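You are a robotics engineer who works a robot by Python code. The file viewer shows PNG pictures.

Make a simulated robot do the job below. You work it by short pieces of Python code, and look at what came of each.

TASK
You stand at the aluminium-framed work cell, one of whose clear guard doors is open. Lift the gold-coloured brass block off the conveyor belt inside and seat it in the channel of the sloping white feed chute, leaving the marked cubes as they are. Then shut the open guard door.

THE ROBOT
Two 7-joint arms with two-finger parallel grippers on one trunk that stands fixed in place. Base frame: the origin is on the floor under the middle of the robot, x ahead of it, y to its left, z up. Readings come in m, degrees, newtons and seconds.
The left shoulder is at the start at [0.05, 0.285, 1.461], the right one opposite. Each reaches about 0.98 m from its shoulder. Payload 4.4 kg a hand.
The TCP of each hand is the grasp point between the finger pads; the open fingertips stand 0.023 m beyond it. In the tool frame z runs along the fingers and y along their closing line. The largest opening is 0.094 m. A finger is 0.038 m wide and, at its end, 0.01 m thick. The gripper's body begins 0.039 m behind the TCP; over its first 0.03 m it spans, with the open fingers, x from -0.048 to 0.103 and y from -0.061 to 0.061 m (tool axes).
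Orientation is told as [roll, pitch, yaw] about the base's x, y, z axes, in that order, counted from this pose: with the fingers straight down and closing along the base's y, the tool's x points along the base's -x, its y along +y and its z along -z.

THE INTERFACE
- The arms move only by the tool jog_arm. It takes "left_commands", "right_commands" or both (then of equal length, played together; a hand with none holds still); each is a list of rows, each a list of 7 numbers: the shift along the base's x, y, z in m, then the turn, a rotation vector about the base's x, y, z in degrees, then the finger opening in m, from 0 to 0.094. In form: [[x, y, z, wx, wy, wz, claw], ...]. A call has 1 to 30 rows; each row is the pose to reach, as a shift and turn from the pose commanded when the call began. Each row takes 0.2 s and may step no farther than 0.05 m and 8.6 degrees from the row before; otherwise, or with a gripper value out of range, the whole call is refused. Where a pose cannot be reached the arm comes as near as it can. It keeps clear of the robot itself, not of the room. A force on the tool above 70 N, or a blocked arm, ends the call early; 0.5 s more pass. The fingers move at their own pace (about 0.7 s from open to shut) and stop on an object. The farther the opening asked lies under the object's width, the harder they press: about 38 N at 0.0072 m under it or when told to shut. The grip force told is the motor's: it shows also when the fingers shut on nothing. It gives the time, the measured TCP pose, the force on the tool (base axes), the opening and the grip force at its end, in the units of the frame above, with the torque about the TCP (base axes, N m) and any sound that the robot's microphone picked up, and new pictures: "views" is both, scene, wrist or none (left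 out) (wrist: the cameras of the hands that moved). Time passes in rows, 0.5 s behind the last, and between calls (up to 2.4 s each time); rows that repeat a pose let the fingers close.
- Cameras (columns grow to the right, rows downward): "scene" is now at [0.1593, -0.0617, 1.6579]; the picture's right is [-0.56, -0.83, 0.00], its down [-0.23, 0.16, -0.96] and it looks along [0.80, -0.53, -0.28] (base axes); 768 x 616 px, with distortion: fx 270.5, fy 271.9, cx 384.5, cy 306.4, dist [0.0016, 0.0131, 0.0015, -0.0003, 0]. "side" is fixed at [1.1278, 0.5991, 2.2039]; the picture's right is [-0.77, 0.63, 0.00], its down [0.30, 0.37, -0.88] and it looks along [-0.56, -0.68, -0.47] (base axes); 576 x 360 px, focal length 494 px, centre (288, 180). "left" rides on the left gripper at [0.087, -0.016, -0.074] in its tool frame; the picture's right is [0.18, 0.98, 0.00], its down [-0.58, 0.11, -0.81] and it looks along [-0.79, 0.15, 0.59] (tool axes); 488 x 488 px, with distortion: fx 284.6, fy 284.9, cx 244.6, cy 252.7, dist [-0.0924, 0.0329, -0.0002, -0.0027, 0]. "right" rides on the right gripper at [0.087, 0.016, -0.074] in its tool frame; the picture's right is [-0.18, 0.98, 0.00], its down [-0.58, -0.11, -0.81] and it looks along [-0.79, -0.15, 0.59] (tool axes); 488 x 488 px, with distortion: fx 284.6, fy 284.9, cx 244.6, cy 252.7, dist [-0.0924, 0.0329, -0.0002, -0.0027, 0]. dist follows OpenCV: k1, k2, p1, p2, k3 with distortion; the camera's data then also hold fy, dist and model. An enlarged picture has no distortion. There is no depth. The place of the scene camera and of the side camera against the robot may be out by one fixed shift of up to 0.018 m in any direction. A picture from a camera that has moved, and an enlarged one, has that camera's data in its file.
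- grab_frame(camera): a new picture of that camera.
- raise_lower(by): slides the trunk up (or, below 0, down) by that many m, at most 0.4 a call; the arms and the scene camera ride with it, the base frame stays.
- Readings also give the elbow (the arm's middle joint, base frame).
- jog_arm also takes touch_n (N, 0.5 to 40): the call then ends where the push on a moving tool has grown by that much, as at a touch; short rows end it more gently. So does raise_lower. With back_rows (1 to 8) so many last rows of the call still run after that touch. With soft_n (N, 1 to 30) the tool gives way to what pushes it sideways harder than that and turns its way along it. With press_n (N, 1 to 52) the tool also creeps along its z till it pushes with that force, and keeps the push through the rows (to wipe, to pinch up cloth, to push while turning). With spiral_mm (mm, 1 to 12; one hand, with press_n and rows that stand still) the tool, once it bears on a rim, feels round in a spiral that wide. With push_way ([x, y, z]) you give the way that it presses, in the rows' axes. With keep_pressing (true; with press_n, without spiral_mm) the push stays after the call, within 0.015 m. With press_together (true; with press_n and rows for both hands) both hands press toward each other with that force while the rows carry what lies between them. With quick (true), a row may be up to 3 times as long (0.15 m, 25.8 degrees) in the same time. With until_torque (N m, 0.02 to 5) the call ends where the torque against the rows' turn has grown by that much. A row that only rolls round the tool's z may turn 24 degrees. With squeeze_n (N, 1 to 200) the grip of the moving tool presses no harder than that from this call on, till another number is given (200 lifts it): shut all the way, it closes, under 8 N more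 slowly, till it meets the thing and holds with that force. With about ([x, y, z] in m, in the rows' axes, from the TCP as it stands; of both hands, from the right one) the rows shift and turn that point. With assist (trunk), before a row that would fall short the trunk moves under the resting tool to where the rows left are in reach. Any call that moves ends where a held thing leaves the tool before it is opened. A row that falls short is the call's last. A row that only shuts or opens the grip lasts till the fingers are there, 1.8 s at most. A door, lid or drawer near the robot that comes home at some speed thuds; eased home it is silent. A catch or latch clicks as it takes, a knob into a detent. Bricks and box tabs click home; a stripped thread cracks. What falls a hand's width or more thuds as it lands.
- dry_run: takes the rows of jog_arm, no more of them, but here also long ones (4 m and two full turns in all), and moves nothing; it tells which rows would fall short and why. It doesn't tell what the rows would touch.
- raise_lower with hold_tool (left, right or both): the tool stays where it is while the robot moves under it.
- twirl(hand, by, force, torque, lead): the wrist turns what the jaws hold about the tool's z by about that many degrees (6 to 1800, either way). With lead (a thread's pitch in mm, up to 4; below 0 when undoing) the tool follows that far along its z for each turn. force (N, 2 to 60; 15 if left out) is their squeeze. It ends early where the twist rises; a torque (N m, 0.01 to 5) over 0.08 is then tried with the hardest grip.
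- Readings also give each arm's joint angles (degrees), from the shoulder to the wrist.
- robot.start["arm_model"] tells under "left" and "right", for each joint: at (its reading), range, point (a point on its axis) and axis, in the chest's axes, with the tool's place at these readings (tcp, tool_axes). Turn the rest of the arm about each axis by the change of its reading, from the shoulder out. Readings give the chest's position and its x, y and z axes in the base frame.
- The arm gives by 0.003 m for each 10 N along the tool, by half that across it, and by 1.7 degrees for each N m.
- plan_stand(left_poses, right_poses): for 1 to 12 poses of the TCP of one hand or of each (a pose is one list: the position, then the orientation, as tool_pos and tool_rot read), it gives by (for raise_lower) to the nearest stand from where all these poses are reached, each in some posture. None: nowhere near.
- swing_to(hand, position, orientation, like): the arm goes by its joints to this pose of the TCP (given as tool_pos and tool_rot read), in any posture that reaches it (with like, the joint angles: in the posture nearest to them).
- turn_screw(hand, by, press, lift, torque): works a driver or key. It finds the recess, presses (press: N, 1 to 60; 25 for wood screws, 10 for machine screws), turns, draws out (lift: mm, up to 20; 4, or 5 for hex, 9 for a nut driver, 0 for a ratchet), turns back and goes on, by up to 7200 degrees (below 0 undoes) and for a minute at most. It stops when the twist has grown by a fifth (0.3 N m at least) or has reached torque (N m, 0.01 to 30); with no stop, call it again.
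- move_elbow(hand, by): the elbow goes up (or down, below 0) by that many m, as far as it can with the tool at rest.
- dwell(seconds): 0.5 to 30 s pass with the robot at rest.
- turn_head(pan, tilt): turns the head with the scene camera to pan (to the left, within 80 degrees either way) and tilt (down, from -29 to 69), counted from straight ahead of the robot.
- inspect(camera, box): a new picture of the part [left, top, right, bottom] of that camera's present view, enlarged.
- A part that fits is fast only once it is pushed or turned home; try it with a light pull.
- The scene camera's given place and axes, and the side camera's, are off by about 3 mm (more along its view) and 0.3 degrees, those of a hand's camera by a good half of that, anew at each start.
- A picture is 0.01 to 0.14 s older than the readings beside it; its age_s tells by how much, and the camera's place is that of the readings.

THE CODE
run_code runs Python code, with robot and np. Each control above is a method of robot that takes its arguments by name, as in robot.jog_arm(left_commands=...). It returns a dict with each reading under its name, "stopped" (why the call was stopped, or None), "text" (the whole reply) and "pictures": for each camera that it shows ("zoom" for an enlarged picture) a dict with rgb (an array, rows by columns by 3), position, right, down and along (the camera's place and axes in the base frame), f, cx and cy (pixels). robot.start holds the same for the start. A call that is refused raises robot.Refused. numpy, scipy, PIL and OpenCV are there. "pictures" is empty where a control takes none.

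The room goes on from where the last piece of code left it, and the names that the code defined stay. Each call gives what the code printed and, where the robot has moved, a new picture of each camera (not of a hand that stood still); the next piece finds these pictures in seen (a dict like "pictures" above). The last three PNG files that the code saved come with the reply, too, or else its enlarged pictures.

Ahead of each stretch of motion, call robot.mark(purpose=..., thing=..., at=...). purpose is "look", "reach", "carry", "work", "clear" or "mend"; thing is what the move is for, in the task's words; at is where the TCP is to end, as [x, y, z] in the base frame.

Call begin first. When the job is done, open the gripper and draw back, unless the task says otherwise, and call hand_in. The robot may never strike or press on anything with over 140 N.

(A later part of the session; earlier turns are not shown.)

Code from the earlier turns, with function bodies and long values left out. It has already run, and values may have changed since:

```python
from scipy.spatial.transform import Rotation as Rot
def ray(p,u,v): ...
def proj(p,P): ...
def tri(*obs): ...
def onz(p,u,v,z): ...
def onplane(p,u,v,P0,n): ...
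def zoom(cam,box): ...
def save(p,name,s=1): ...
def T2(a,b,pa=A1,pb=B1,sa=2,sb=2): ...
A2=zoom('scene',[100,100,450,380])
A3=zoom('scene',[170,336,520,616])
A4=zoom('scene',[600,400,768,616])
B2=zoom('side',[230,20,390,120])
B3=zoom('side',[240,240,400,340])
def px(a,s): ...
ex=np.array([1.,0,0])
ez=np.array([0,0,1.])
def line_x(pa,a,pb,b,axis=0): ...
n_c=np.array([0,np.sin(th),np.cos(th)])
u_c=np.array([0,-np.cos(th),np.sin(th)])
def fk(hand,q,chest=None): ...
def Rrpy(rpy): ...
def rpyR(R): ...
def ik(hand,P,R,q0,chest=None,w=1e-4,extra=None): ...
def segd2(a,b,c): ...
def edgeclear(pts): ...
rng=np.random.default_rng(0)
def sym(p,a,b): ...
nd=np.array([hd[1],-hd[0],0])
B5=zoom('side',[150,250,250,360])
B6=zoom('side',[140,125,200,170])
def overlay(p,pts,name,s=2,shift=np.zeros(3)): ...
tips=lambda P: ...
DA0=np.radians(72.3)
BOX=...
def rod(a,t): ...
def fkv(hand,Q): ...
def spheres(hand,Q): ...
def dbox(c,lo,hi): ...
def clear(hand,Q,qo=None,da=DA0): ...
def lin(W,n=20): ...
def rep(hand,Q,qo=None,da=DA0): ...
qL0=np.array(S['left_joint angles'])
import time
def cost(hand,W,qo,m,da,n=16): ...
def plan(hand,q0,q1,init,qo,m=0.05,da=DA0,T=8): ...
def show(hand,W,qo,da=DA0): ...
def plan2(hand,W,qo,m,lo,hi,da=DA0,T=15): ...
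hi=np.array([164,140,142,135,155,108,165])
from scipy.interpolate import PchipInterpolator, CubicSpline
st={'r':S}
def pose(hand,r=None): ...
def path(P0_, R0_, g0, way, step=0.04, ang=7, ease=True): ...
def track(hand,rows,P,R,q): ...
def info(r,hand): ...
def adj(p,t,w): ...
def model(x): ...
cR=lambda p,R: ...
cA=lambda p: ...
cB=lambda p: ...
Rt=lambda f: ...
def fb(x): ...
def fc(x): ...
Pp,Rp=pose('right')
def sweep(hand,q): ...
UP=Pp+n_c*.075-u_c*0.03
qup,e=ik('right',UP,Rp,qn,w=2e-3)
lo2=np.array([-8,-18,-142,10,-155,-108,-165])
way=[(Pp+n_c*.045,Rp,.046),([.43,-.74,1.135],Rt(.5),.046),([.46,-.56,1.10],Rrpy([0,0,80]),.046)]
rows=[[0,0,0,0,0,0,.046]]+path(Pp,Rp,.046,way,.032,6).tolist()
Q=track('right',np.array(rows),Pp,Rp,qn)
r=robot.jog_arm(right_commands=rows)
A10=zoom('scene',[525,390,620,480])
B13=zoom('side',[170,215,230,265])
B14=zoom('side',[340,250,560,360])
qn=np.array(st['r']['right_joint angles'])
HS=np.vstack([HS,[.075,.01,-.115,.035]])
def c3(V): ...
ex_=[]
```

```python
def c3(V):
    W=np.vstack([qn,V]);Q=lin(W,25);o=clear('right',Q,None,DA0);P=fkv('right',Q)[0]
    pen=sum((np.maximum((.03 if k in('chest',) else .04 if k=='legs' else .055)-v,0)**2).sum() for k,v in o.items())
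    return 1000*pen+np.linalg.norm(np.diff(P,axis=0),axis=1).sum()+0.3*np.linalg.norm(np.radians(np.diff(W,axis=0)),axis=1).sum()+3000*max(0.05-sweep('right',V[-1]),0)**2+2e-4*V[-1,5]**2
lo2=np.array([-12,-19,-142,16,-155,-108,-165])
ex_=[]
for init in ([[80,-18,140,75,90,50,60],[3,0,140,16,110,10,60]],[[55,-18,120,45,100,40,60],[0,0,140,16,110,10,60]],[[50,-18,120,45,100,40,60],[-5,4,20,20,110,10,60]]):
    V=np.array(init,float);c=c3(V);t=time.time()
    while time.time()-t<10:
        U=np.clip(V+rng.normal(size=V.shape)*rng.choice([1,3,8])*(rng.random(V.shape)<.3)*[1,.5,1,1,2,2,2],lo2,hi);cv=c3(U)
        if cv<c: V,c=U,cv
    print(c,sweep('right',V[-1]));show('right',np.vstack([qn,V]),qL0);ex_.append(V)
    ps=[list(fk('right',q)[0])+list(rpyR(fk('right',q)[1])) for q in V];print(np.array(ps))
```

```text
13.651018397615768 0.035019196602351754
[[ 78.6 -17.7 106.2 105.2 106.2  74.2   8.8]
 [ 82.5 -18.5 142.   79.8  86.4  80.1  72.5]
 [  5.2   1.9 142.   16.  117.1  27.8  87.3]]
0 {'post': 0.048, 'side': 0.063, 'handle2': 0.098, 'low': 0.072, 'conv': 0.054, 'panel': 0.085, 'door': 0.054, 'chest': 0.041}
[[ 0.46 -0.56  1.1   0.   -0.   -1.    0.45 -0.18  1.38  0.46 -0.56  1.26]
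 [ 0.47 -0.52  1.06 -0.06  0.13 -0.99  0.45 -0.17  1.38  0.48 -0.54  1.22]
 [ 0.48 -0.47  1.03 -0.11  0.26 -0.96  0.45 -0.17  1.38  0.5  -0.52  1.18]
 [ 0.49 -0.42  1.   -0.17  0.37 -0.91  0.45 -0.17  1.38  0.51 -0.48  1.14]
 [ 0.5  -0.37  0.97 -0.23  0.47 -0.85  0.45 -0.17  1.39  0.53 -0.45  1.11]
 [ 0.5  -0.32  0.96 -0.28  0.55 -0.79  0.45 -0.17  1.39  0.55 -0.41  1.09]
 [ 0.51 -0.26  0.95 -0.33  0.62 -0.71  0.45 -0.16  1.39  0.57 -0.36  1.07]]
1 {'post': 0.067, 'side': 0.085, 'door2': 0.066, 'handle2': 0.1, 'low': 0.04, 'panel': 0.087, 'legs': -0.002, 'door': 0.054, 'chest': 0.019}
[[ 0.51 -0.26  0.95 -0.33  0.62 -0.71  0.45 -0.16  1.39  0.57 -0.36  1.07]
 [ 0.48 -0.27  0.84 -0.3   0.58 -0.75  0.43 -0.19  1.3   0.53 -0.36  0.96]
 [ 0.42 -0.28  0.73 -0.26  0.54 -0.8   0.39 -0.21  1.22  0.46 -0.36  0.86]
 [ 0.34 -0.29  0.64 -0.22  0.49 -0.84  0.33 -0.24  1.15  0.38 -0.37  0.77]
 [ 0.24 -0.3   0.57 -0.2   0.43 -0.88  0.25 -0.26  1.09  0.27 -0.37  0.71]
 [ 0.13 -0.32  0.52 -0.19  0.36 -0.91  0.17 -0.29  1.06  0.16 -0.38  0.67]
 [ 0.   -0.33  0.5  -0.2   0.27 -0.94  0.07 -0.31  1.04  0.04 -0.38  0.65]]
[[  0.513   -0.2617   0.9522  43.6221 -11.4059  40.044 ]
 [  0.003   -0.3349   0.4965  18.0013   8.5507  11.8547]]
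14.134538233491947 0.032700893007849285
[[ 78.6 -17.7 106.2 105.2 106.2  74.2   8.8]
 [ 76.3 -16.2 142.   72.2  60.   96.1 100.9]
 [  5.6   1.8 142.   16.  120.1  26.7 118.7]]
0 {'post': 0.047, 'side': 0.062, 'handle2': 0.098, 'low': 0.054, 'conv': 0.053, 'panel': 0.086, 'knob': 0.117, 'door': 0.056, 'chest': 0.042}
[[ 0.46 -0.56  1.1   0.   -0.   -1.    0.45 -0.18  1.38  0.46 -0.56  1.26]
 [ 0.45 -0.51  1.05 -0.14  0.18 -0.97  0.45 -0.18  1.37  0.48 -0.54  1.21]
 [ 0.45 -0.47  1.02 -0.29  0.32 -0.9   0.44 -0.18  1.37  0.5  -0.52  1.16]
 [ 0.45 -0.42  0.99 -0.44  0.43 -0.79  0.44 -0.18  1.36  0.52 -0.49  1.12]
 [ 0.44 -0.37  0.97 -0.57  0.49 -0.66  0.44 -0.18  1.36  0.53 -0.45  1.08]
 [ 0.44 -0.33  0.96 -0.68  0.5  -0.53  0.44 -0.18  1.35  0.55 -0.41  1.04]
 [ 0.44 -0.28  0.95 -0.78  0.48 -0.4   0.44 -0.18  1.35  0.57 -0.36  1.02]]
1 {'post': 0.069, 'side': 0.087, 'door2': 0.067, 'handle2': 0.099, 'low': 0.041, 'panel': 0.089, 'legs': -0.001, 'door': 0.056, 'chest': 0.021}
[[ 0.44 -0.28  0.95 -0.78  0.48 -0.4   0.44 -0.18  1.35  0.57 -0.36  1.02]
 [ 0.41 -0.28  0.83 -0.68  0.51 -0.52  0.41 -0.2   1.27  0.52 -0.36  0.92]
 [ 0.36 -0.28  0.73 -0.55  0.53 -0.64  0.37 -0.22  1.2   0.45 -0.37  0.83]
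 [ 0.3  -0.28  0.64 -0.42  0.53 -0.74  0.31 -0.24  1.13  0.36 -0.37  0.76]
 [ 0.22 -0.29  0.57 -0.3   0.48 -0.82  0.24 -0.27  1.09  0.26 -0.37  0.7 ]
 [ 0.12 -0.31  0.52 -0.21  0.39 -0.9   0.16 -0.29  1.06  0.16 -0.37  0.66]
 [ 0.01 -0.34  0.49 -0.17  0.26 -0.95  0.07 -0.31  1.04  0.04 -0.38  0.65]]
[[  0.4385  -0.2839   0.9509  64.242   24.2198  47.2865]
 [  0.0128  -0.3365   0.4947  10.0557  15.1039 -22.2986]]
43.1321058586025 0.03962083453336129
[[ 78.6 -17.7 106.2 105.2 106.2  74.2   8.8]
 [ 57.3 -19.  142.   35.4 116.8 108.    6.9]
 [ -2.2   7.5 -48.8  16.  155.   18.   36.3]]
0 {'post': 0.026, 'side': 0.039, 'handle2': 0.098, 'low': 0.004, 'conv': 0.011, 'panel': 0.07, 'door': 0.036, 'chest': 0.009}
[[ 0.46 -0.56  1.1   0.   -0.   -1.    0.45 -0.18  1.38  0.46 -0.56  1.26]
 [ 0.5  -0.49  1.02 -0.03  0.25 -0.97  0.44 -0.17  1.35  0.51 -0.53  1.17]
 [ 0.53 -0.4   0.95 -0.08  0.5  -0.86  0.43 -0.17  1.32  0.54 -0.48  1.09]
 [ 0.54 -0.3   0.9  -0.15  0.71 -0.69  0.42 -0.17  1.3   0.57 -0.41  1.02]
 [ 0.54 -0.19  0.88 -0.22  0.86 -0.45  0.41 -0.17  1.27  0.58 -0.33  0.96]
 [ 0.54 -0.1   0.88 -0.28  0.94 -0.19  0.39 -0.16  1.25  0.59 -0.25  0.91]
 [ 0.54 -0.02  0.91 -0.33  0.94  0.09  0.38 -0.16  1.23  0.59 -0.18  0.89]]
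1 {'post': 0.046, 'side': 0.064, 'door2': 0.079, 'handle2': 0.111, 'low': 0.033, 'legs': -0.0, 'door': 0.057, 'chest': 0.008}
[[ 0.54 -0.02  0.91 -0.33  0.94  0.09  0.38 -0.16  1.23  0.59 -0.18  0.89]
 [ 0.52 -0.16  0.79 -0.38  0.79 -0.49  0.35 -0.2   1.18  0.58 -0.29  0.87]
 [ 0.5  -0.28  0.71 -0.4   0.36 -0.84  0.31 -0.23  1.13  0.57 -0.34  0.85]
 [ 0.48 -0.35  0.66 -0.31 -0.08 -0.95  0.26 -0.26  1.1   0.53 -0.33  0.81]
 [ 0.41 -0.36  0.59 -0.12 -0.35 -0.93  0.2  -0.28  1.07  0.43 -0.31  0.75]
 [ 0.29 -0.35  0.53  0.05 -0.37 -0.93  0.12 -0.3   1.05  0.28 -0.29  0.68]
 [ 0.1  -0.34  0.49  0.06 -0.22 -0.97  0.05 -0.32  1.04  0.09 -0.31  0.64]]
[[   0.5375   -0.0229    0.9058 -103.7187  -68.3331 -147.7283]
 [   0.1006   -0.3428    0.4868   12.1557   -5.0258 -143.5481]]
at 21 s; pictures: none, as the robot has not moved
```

```python
QW=[[82,-20,128,90,92,72,40],[78,-18.5,142,74,88,66,60],[55,-12,142,55,95,52,68],[30,-5,142,35,105,38,75],[5,1.5,142,15,115,22,80]]
P,R=pose('right')
way=[(fk('right',q)[0],fk('right',q)[1],.046) for q in QW]
rowsR=path(P,R,.046,way,.042,7);Q=track('right',rowsR,P,R,qn);print(len(rowsR));print(Q.round());print(rep('right',Q[:,:7],qL0),sweep('right',Q[-1,:7]))
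print(robot.dry_run(right_commands=rowsR.tolist())['text'])
print('pin',T2((1388,452),(523,233),cA(A2),cB(B6)),T2((1050,568),(517,593),cA(A3),cB(B5)))
h1=T2((396,618),(622,113),cA(A2),cB(B5));h2=T2((453,916),(652,461),cA(A2),cB(B5));print(h1,h2)
print('shut edge',line_x(cA(A4),px((1250,615),2),cB(B3),px((475,200),2),2),line_x(cA(A4),px((985,1215),2),cB(B2),px((585,500),2),2))
for nm,p,a in [('top free',A2,(146,80)),('bot free',A3,(261,955)),('mid',A2,(345,990))]:
    print(nm,onplane(cA(p),*px(a,2),h2[0],nd))
```

```text
27
[[ 78. -19. 107. 104. 105.  75.  12.   0.]
 [ 78. -20. 109. 101. 102.  77.  19.   0.]
 [ 77. -22. 111.  98. 101.  78.  26.   0.]
 [ 76. -23. 114.  95. 100.  79.  32.   0.]
 [ 77. -23. 118.  92.  98.  78.  37.   0.]
 [ 78. -23. 123.  88.  97.  77.  43.   0.]
 [ 78. -23. 128.  85.  95.  75.  48.   0.]
 [ 78. -23. 132.  82.  94.  73.  53.   0.]
 [ 76. -23. 133.  77.  94.  72.  58.   0.]
 [ 72. -21. 134.  71.  95.  70.  62.   0.]
 [ 68. -19. 134.  67.  97.  67.  64.   0.]
 [ 64. -18. 135.  64.  98.  63.  65.   0.]
 [ 60. -17. 135.  61.  99.  60.  66.   0.]
 [ 56. -15. 135.  57. 100.  57.  67.   0.]
 [ 52. -14. 136.  54. 101.  54.  69.   0.]
 [ 48. -12. 136.  50. 102.  51.  71.   0.]
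 [ 43. -11. 137.  46. 103.  48.  72.   0.]
 [ 39.  -9. 138.  43. 104.  45.  73.   0.]
 [ 35.  -7. 138.  39. 105.  43.  75.   0.]
 [ 31.  -6. 139.  36. 106.  40.  75.   0.]
 [ 28.  -5. 140.  34. 108.  37.  75.   0.]
 [ 24.  -4. 141.  32. 109.  35.  75.   0.]
 [ 20.  -3. 142.  28. 111.  32.  76.   0.]
 [ 16.  -2. 143.  25. 112.  29.  76.   0.]
 [ 12.  -0. 143.  21. 112.  26.  78.   0.]
 [  7.   1. 144.  17. 113.  23.  79.   0.]
 [  5.   2. 144.  15. 113.  22.  80.   0.]]
{'post': 0.048, 'side': 0.062, 'door2': 0.072, 'handle2': 0.1, 'low': 0.037, 'conv': 0.064, 'panel': 0.086, 'legs': -0.006, 'door': 0.056, 'chest': 0.013} 0.036169359212554375
right hand would fall short: row 23, 24, 25, 26, 27 (row 23: the arm would meet the robot's body; short by 0.031 m and 2.0 degrees; no clear posture reaches the last pose from here; with assist the robot looks for a place from which the rows are in reach)
pin (array([ 0.6379, -0.4595,  1.7054]), [0.0011, 0.0011]) (array([ 0.6372, -0.4623,  1.014 ]), [0.0004, 0.0004])
(array([ 0.7781, -0.0453,  1.6303]), [0.001, 0.001]) (array([ 0.7789, -0.045 ,  1.5005]), [0.0006, 0.0006])
shut edge (array([ 0.1447, -0.4739,  1.376 ]), array([ 0.1447, -0.4739,  1.0499])) (array([ 0.1434, -0.4737,  1.2106]), array([ 0.1434, -0.4737,  1.7322]))
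top free [ 0.7925 -0.0009  1.8184]
bot free [0.7929 0.0006 0.8603]
mid [0.7928 0.0001 1.4697]
at 21 s; pictures: scene, side
```

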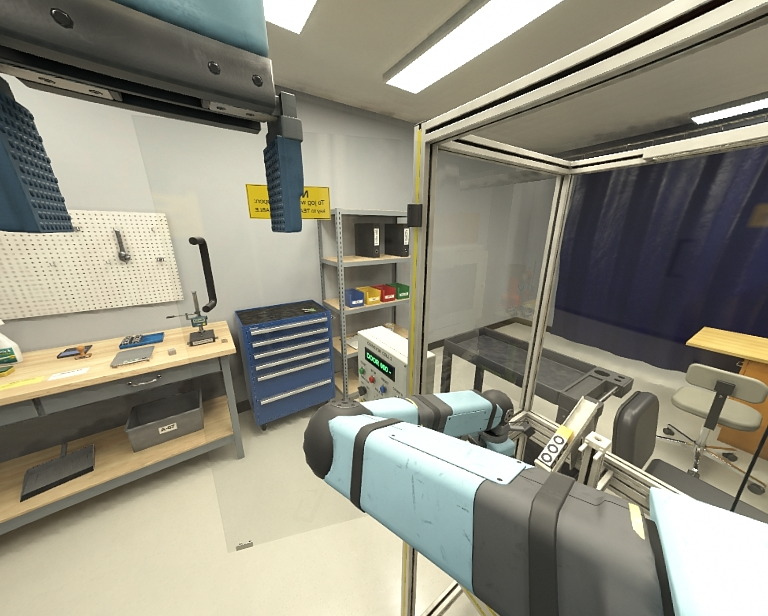

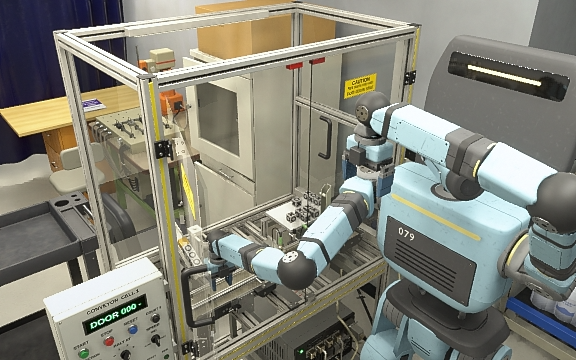

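```python
HG=np.array([0.638,-0.461,0])
for last in ([5,3,142,15,115,15,80],[5,5,142,15,115,15,80],[5,7,142,12,115,15,80],[5,5,142,8,115,10,80],[5,7,142,8,115,10,80],[8,9,142,8,115,10,80],[0,7,90,10,115,10,20],[0,8,40,12,115,10,-20],[-8,8,0,25,115,10,-60]):
    mid=[32,last[1]-7,142,33,105,30,75]
    way=[(fk('right',q)[0],fk('right',q)[1],.046) for q in QW[:3]+[mid,last]]
    rows=path(P,R,.046,way,.046,8)
    p,Rk,pts=fk('right',last)
    print(last,p.round(3),rpyR(Rk).round(),pts[3].round(3),pts[5].round(3),rep('right',np.array(last))['low'],len(rows),robot.dry_run(right_commands=rows.tolist()[:30])['text'])
```

```text
[5, 3, 142, 15, 115, 15, 80] [ 0.01  -0.384  0.49 ] [ 6.  8. 21.] [ 0.07  -0.319  1.042] [ 0.038 -0.391  0.65 ] 0.004 25 right hand would fall short: row 23, 24, 25 (row 23: the arm would meet the robot's body; short by 0.007 m and 0.0 degrees; no clear posture reaches the last pose from here; with assist the robot looks for a place from which the rows are in reach)
[5, 5, 142, 15, 115, 15, 80] [ 0.01  -0.417  0.494] [ 4.  9. 21.] [ 0.07  -0.334  1.044] [ 0.038 -0.419  0.654] -0.026 26 every row is in reach
[5, 7, 142, 12, 115, 15, 80] [ 0.032 -0.434  0.495] [ 3.  7. 21.] [ 0.07  -0.348  1.046] [ 0.054 -0.435  0.655] -0.043 25 every row is in reach
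[5, 5, 142, 8, 115, 10, 80] [ 0.067 -0.391  0.486] [ 1.  3. 22.] [ 0.07  -0.334  1.044] [ 0.077 -0.39   0.647] -0.0 24 every row is in reach
[5, 7, 142, 8, 115, 10, 80] [ 0.066 -0.425  0.49 ] [-1.  4. 22.] [ 0.07  -0.348  1.046] [ 0.076 -0.419  0.651] -0.031 25 every row is in reach
[8, 9, 142, 8, 115, 10, 80] [ 0.116 -0.458  0.497] [-4.  2. 21.] [ 0.091 -0.363  1.05 ] [ 0.118 -0.447  0.659] -0.064 24 every row is in reach
[0, 7, 90, 10, 115, 10, 20] [ 0.024 -0.489  0.502] [ 15.   3. 134.] [ 0.05  -0.356  1.046] [ 0.05  -0.453  0.658] -0.11 33 every row is in reach
[0, 8, 40, 12, 115, 10, -20] [ 0.114 -0.506  0.508] [  15.  -14. -138.] [ 0.065 -0.356  1.047] [ 0.114 -0.451  0.661] -0.099 44 every row is in reach
[-8, 8, 0, 25, 115, 10, -60] [ 0.146 -0.44   0.51 ] [  1. -21. -55.] [ 0.011 -0.343  1.046] [ 0.11  -0.395  0.661] -0.029 31 right hand would fall short: row 25, 26, 27, 28, 29, 30 (row 25: joint 3, 5 at its end (1 is at the shoulder); short by 0.007 m and 4.0 degrees; another posture of the arm reaches the last pose; with assist the robot looks for a place from which the rows are in reach)
at 21 s; pictures: scene, side
```

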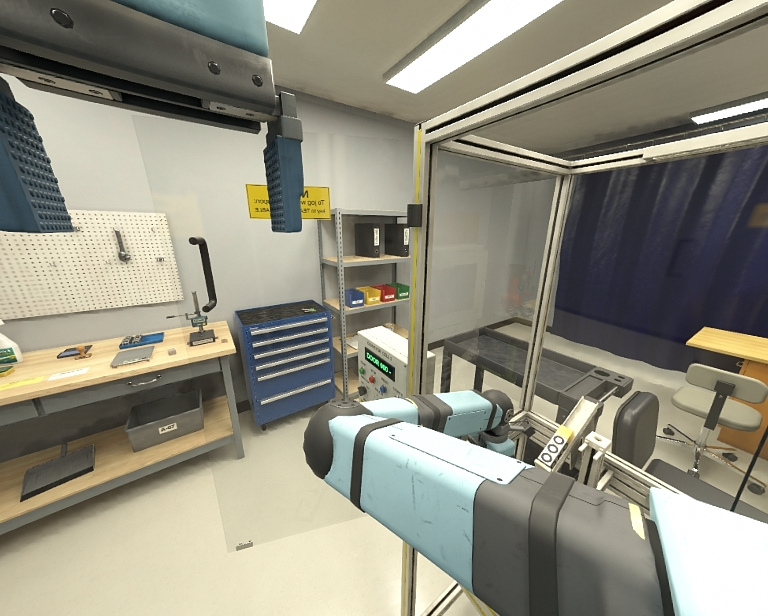

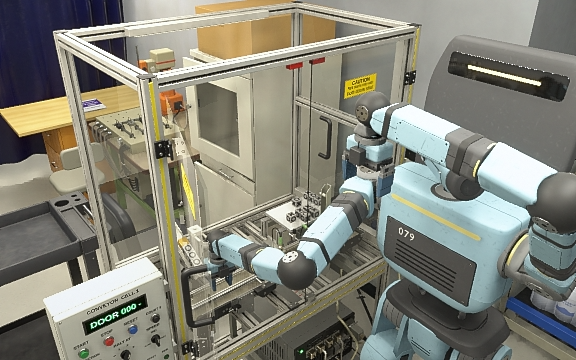

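```python
last=[4,5,142,8,118,24,97];mid=[30,-3,142,31,108,36,85]
QW=[[82,-20,128,90,92,72,40],[78,-18.5,142,75,88,66,60],[55,-12,142,55,95,52,72],mid,last]
way=[(fk('right',q)[0],fk('right',q)[1],.046) for q in QW]
rowsR=path(P,R,.046,way,.042,7);Q=track('right',rowsR,P,R,qn);print(len(rowsR),way[-1][0],rpyR(way[-1][1]));print(rep('right',Q[:,:7],qL0),sweep('right',Q[-1,:7])+.013)
print(clear('right',Q[:,:7])['low'].round(3))
print(robot.dry_run(right_commands=rowsR.tolist())['text'])
B15=zoom('side',[270,280,400,360]);overlay(cB(B15),[[x,-.47,z] for x in(-.1,0,.1,.2) for z in(.45,.55,.65,.79)],'a.png',2)
save(zoom('right',[244,0,488,244]),'b.png',2)
```

```text
26 [ 0.0453 -0.3516  0.4906] [14.0442  5.6618  2.2552]
{'post': 0.048, 'side': 0.062, 'door2': 0.049, 'handle2': 0.1, 'low': 0.025, 'conv': 0.064, 'panel': 0.088, 'legs': 0.01, 'door': 0.051, 'chest': 0.015} 0.04215267915508068
[0.184 0.157 0.13  0.103 0.084 0.081 0.081 0.071 0.067 0.052 0.049 0.049
 0.049 0.05  0.05  0.049 0.047 0.046 0.045 0.045 0.041 0.037 0.034 0.03
 0.027 0.025]
right hand would fall short: row 22, 23, 24, 25, 26 (row 22: the arm would meet the robot's body; short by 0.007 m and 1.0 degrees; no clear posture reaches the last pose from here; with assist the robot looks for a place from which the rows are in reach)
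at 21 s; pictures: scene, side, a.png, b.png
```

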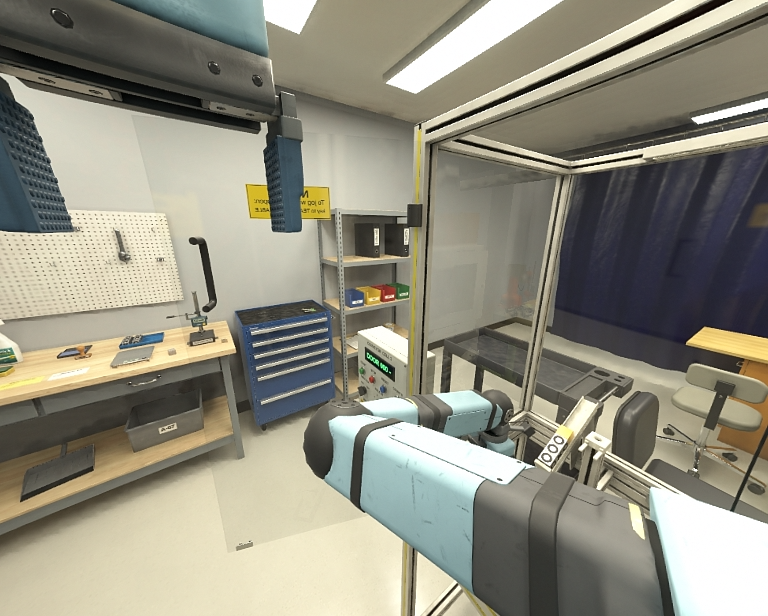

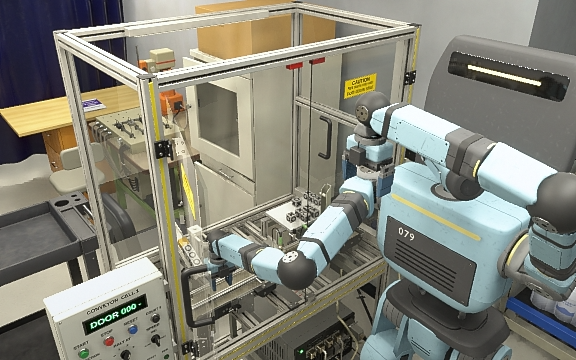

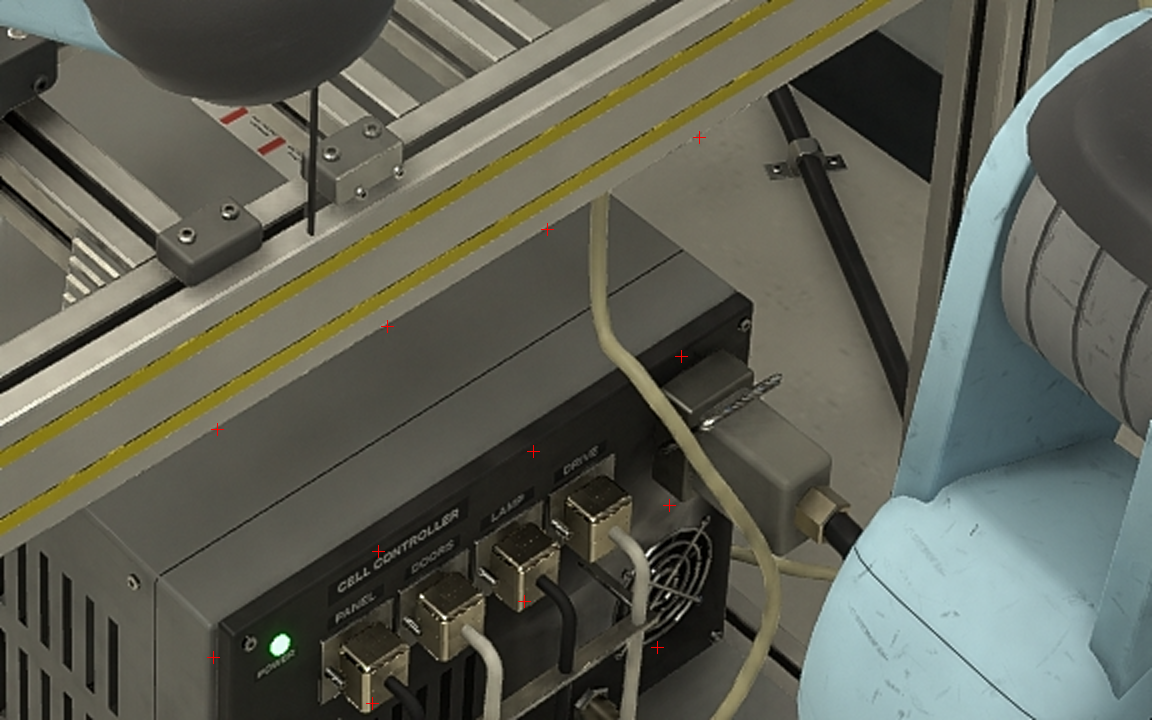

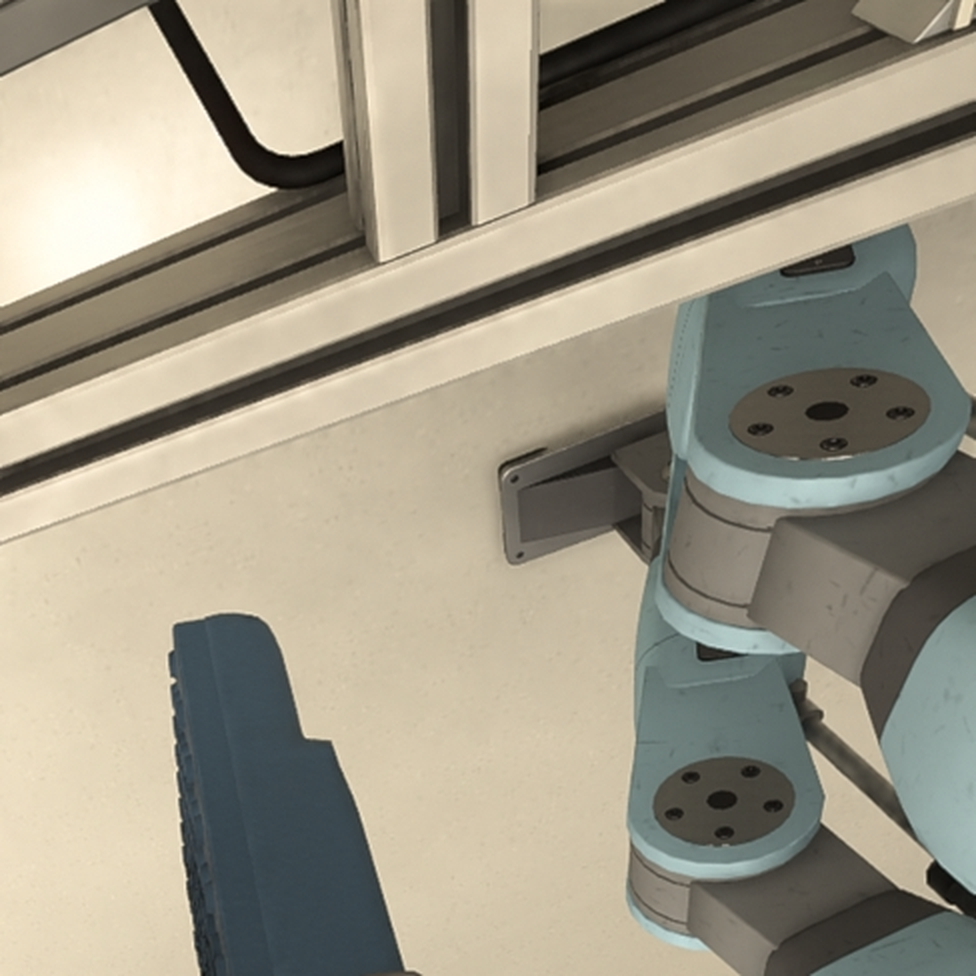

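```python
BOX['low']=([-.4,-1.17,.78],[.68,-.468,.88]);BOX['under']=([-.4,-1.17,0],[.68,-.475,.78])
cands=[]
for mid,last in (([31,-2,142,32,106,32,88],[6,5,142,8,115,18,99]),([31,-2,142,32,106,30,88],[6,5,142,8,115,13,99]),([31,-1.5,142,31,106,32,88],[6,5.5,142,8,115,18,99]),([32,-2,142,33,105,30,80],[5,5,142,8,115,10,95]),([31,-1,142,29,106,32,88],[6,5.5,142,7,115,16,99])):
    QW=[[82,-20,128,91,92,72,40],[78,-18.5,142,76,88,66,60],[55,-12,142,55,95,52,72],mid,last]
    way=[(fk('right',q)[0],fk('right',q)[1],.046) for q in QW]
    rows=path(P,R,.046,way,.042,7);Q=track('right',rows,P,R,qn);cands.append((rows,way[-1][0]))
    print(len(rows),way[-1][0],rpyR(way[-1][1]),rep('right',Q[:,:7],qL0),round(sweep('right',Q[-1,:7])+.013,3));print('   ',robot.dry_run(right_commands=rows.tolist())['text'])
```

```text
26 [ 0.079  -0.3686  0.4878] [7.9296 3.7374 3.0832] {'post': 0.054, 'side': 0.067, 'door2': 0.05, 'handle2': 0.1, 'low': 0.046, 'conv': 0.064, 'panel': 0.094, 'legs': 0.015, 'under': 0.027, 'door': 0.056, 'chest': 0.015} 0.022
    right hand would fall short: row 25, 26 (row 25: the arm would meet the robot's body; short by 0.012 m and 1.0 degrees; no clear posture reaches the last pose from here; with assist the robot looks for a place from which the rows are in reach)
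26 [ 0.0819 -0.3823  0.4863] [2.9867 2.9595 3.0087] {'post': 0.054, 'side': 0.067, 'door2': 0.05, 'handle2': 0.1, 'low': 0.046, 'conv': 0.064, 'panel': 0.094, 'legs': 0.015, 'under': 0.017, 'door': 0.056, 'chest': 0.015} 0.022
    every row is in reach
26 [ 0.079  -0.377   0.4885] [7.432  3.7638 2.9983] {'post': 0.054, 'side': 0.067, 'door2': 0.044, 'handle2': 0.1, 'low': 0.04, 'conv': 0.064, 'panel': 0.094, 'legs': 0.019, 'under': 0.019, 'door': 0.056, 'chest': 0.015} 0.021
    every row is in reach
26 [ 0.0666 -0.3906  0.4856] [0.3189 3.4756 7.0064] {'post': 0.054, 'side': 0.067, 'door2': 0.05, 'handle2': 0.1, 'low': 0.043, 'conv': 0.063, 'panel': 0.094, 'legs': 0.015, 'under': 0.011, 'door': 0.056, 'chest': 0.015} 0.033
    every row is in reach
26 [ 0.0878 -0.3766  0.4875] [6.017  2.6377 3.1326] {'post': 0.054, 'side': 0.067, 'door2': 0.044, 'handle2': 0.1, 'low': 0.041, 'conv': 0.064, 'panel': 0.094, 'legs': 0.022, 'under': 0.021, 'door': 0.056, 'chest': 0.015} 0.021
    every row is in reach
at 21 s; pictures: scene, side
```

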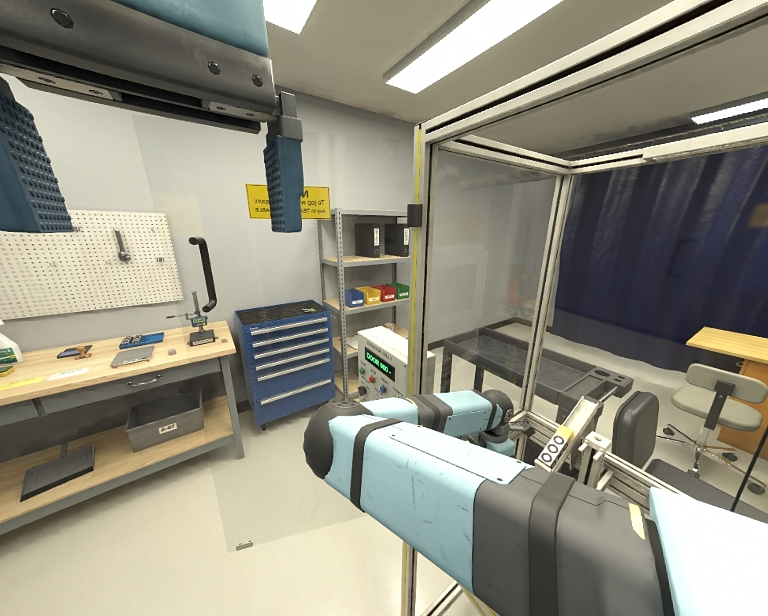

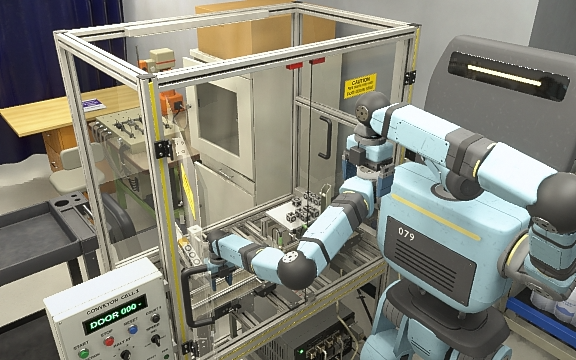

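```python
go=None
for mid,last in (([31,-2,142,32,106,30,86],[2,5,142,8,115,13,98]),([31,-1.5,142,31,106,30,86],[2,5.5,142,8,115,15,98]),([32,-2,142,33,105,30,80],[2,5.3,142,8,115,10,97]),([32,-2,142,33,105,30,80],[3,5.5,142,8,115,10,97])):
    QW=[[82,-20,128,91,92,72,40],[78,-18.5,142,76,88,66,60],[55,-12,142,55,95,52,72],mid,last]
    way=[(fk('right',q)[0],fk('right',q)[1],.046) for q in QW]
    rows=path(P,R,.046,way,.039,7);Q=track('right',rows,P,R,qn);d=robot.dry_run(right_commands=rows.tolist())['text']
    print(len(rows),way[-1][0],rep('right',Q[:,:7],qL0),round(sweep('right',Q[-1,:7])+.013,3),d)
    if 'every row' in d: go=rows;break
if go is not None:
    robot.mark(purpose='clear',thing='guard door',at=way[-1][0].tolist())
    r=robot.jog_arm(right_commands=go.tolist());info(r,'right');print(sweep('right',np.array(r['right_joint angles']))+.013)
```

```text
29 [ 0.0139 -0.3823  0.4864] {'post': 0.053, 'side': 0.068, 'door2': 0.05, 'handle2': 0.1, 'low': 0.046, 'conv': 0.063, 'panel': 0.093, 'legs': 0.013, 'under': 0.017, 'door': 0.056, 'chest': 0.015} 0.057 every row is in reach
stopped: None
clock: 27.3
right_tool_pos: [0.0432, -0.3837, 0.4868]
right_tool_rot: [3.9, 6.6, 4.9]
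right_contact_force: [0.6, -0.3, 0.4]
right_wrist_torque: [-0.02, 0.01, 0.03]
right_finger_gap: 0.0459
right_grasp_force: 0.2
right_joint angles: [3.0, 4.4, 124.5, 7.7, 123.4, 15.0, 106.3]
right_elbow: [0.0626, -0.3347, 1.0429]
right hand out of reach, approached as far as the arm can: row 28 (row 28: the arm is stretched; short by 0.007 m and 0.0 degrees)
right joints allow a turn about the tool's z of: [0.0, -10.0]
trunk travel left (down, up): [-0.541, 0.023]
chest position: [-0.0006, 0.0004, 1.4607]
chest axes: [[1.0, -0.0001, 0.0], [0.0001, 1.0, 0.0], [0.0, 0.0, 1.0]]
head pan, tilt: [-33.8, 16.3]
0.04496207792151062
at 27 s; pictures: scene, right, side
```

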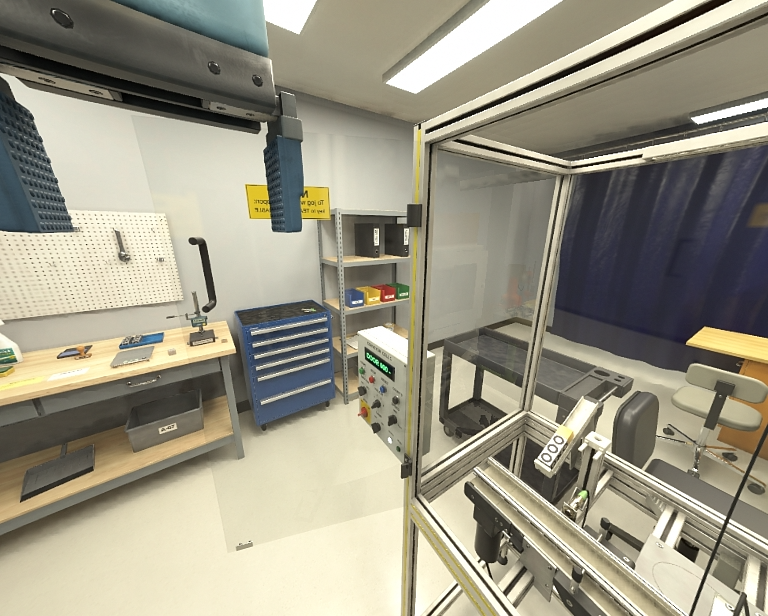

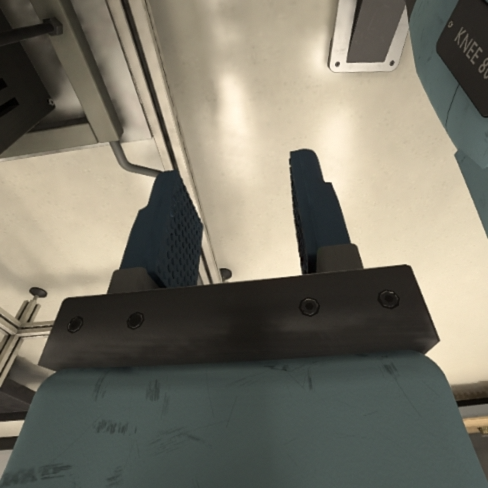

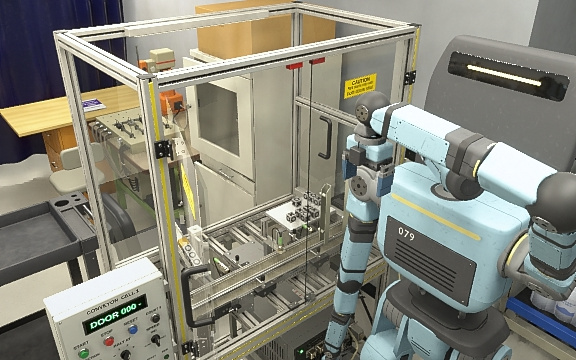

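```python
qRn=np.array(st['r']['right_joint angles']);qLn=np.array(st['r']['left_joint angles']);DA0=np.radians(71.3)
def Rh_(phi,roll=0):
    z=np.array([np.cos(np.radians(phi)),np.sin(np.radians(phi)),0]);x=ez;M=np.stack([x,np.cross(z,x),z],1);return M@Rot.from_rotvec([0,0,np.radians(roll)]).as_matrix()
ZD=1.345
def door_pose(a,roll=0):
    phi=np.interp(a,[68,100,180],[-88,-92,-102]);Rm=Rh_(phi,roll);t=np.radians(a);d=np.array([np.cos(t),np.sin(t),0]);ni=np.array([-d[1],d[0],0])
    return HG+.448*d-.003*ni+[0,0,ZD]-.018*Rm[:,2],Rm
P,R=pose('left')
from scipy.spatial.transform import Slerp
for roll in (0,):
    Pa,Ra=door_pose(66,roll);Pa=np.array([.826,-.017,ZD]);sl=Slerp([0,1],Rot.from_matrix([R,Ra]))
    way=[([.55,.04,1.52],sl(.5).as_matrix(),.04),([.75,.08,1.37],sl(.95).as_matrix(),0.0),([.822,.045,ZD],Ra,0.0),(Pa,Ra,0.0)]
    rowsL=path(P,R,.094,way,.034,7);Q=track('left',rowsL,P,R,qLn);print(len(rowsL));print(Q.round());print(rep('left',Q[:-3,:7],qRn,DA0))
    print(robot.dry_run(left_commands=rowsL.tolist())['text'])
    q=Q[-1,:7];ex=[]
    for a in range(70,181,10):
        p,Rm=door_pose(a,roll);q,e=ik('left',p,Rm,q,w=2e-3);print(a,p.round(3),q.round(),round(e,4),fk('left',q)[2][3].round(2),rep('left',q,qRn,None))
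        ex.append(list(p-P)+list(np.degrees(Rot.from_matrix(Rm@R.T).as_rotvec()))+[0])
    print(robot.dry_run(left_commands=rowsL[1::2].tolist()+ex)['text'])
ex=np.array([1.,0,0]);print((rowsL[-8:,:3]+P).round(3))
```

```text
23
[[138.  12. -89.  95. -40.  94. -92.   0.]
 [135.  15. -90.  96. -39.  91. -90.   0.]
 [132.  18. -91.  97. -39.  87. -89.   0.]
 [129.  21. -92.  98. -38.  84. -88.   0.]
 [126.  24. -93.  98. -37.  81. -87.   0.]
 [122.  26. -94.  97. -36.  77. -87.   0.]
 [119.  28. -95.  97. -35.  74. -87.   0.]
 [116.  30. -95.  96. -34.  71. -87.   0.]
 [112.  31. -95.  94. -32.  69. -88.   0.]
 [109.  32. -95.  92. -30.  66. -88.   0.]
 [105.  33. -95.  90. -28.  63. -89.   0.]
 [101.  34. -94.  89. -26.  61. -89.   0.]
 [ 98.  34. -93.  86. -23.  58. -90.   0.]
 [ 94.  34. -92.  84. -20.  56. -91.   0.]
 [ 90.  34. -90.  81. -17.  54. -92.   0.]
 [ 87.  33. -89.  77. -14.  53. -93.   0.]
 [ 83.  31. -87.  72. -11.  53. -94.   0.]
 [ 81.  28. -85.  65.  -9.  54. -95.   0.]
 [ 80.  24. -85.  57.  -8.  57. -95.   0.]
 [ 79.  18. -84.  48.  -7.  59. -96.   0.]
 [ 79.  13. -84.  41.  -7.  61. -96.   0.]
 [ 79.   9. -84.  38.  -7.  60. -96.   0.]
 [ 80.   7. -84.  36.  -7.  59. -96.   0.]]
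{'door': 0.033, 'head': 0.047, 'chest': 0.092}
every row is in reach
70 [ 0.793 -0.023  1.345] [ 79.  13. -84.  49.  -7.  52. -96.] 0.0 [0.46 0.36 1.38] {'chest': 0.106}
80 [ 0.719 -0.002  1.345] [ 77.  24. -85.  71.  -7.  42. -95.] 0.0 [0.43 0.44 1.37] {}
90 [0.641 0.005 1.345] [ 76.  32. -85.  88.  -8.  34. -95.] 0.0 [0.41 0.49 1.37] {}
100 [ 0.564 -0.001  1.345] [ 74.  36. -86. 102.  -8.  26. -96.] 0.0 [0.39 0.52 1.37] {}
110 [ 0.489 -0.021  1.345] [ 73.  37. -88. 113.  -9.  17. -96.] 0.0 [0.38 0.52 1.36] {}
120 [ 0.418 -0.054  1.345] [ 73.  34. -90. 121. -10.   7. -96.] 0.0 [0.39 0.51 1.36] {}
130 [ 0.354 -0.098  1.345] [ 73.  27. -93. 126. -11.  -3. -97.] 0.0 [0.41 0.46 1.35] {}
140 [ 0.299 -0.153  1.345] [ 73.  17. -95. 127. -11. -13. -98.] 0.0 [0.44 0.39 1.34] {'chest': 0.071}
150 [ 0.254 -0.217  1.345] [ 72.   5. -96. 123. -11. -20. -99.] 0.0 [0.45 0.31 1.33] {'chest': 0.03, 'other': 0.094}
160 [ 0.221 -0.287  1.345] [ 72.  -6. -97. 115. -10. -23. -99.] 0.0 [0.44 0.22 1.33] {'chest': 0.013, 'other': 0.04}
170 [ 0.201 -0.363  1.345] [ 71. -16. -97. 104. -10. -21. -99.] 0.0 [0.42 0.15 1.33] {'door2': 0.084, 'handle2': 0.118, 'chest': 0.028, 'other': 0.027}
180 [ 0.194 -0.44   1.345] [  57.  -23.  -90.   93.   22.  -17. -143.] 0.0186 [0.37 0.1  1.25] {'door2': 0.025, 'handle2': 0.081, 'chest': -0.004, 'other': 0.046}
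left hand would fall short: row 23 (row 23: the arm would meet the robot's body; short by 0.021 m and 0.0 degrees; no clear posture reaches the last pose from here; with assist the robot looks for a place from which the rows are in reach)
[[ 0.695  0.076  1.402]
 [ 0.722  0.079  1.384]
 [ 0.751  0.08   1.369]
 [ 0.781  0.074  1.358]
 [ 0.81   0.06   1.348]
 [ 0.824  0.032  1.345]
 [ 0.826 -0.001  1.345]
 [ 0.826 -0.017  1.345]]
at 27 s; pictures: scene, side
```

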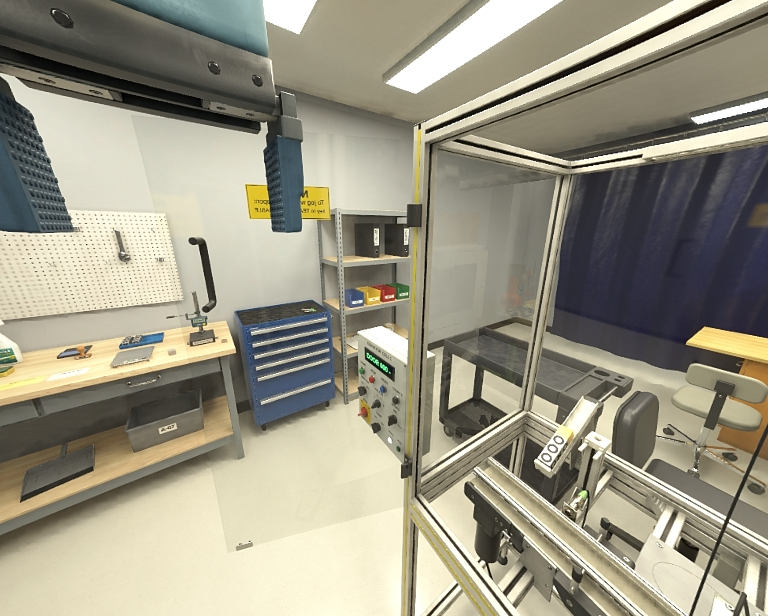

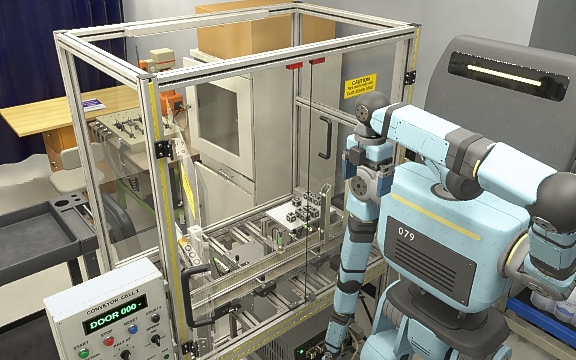

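```python
fphi=PchipInterpolator([60,68,100,165,190],[-88,-88,-92,-108,-108]);frad=PchipInterpolator([60,100,168,190],[.448,.448,.39,.39])
def door_pose(a,roll=0):
    Rm=Rh_(float(fphi(a)),roll);t=np.radians(a);d=np.array([np.cos(t),np.sin(t),0]);ni=np.array([-d[1],d[0],0])
    return HG+float(frad(a))*d-.003*ni+[0,0,ZD]-.018*Rm[:,2],Rm
way=[([.55,.04,1.52],sl(.5).as_matrix(),.04),([.75,.085,1.37],sl(.95).as_matrix(),0.0),([.822,.05,ZD],Ra,0.0),(Pa,Ra,0.0)]
rowsL=path(P,R,.094,way,.034,7);Q=track('left',rowsL,P,R,qLn);q=Q[-1,:7];er=[]
for a in list(range(70,181,10))+[183]:
    p,Rm=door_pose(a);q,e=ik('left',p,Rm,q,w=2e-3)
    if a>130: print(a,p.round(3),q.round(),round(e,4),rep('left',q,qRn,None))
    er.append(list(p-P)+list(np.degrees(Rot.from_matrix(Rm@R.T).as_rotvec()))+[0])
d=robot.dry_run(left_commands=rowsL[1::2].tolist()+er)['text'];print(d)
if 'every row' in d:
    robot.mark(purpose='reach',thing='open guard door',at=Pa.tolist())
    r=robot.jog_arm(left_commands=rowsL.tolist());info(r,'left')
    save(zoom('scene',[100,260,300,480]),'a.png',1.5)
```

```text
140 [ 0.329 -0.177  1.345] [ 75.  15. -94. 118. -11.  -0. -96.] 0.0 {'chest': 0.102}
150 [ 0.298 -0.241  1.345] [ 75.   5. -95. 113. -10.  -3. -96.] 0.0 {'chest': 0.079}
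160 [ 0.276 -0.307  1.345] [ 75.  -5. -95. 105. -10.  -3. -96.] 0.0 {'chest': 0.058, 'other': 0.095}
170 [ 0.26  -0.373  1.345] [ 74. -14. -95.  96. -10.  -3. -96.] 0.0 {'door2': 0.092, 'chest': 0.035, 'other': 0.091}
180 [ 0.254 -0.441  1.345] [  73.  -23.  -95.   85.   -5.   -0. -100.] 0.0039 {'door2': 0.038, 'chest': 0.018, 'other': 0.109}
183 [ 0.254 -0.461  1.345] [ 65. -23. -90.  83. -90.   7. -24.] 0.0214 {'door2': 0.039, 'chest': 0.009, 'other': 0.113}
left hand would fall short: row 24 (row 24: joint 2 at its end (1 is at the shoulder); short by 0.02 m and 0.0 degrees; no clear posture reaches the last pose from here; with assist the robot looks for a place from which the rows are in reach)
at 27 s; pictures: scene, side
```

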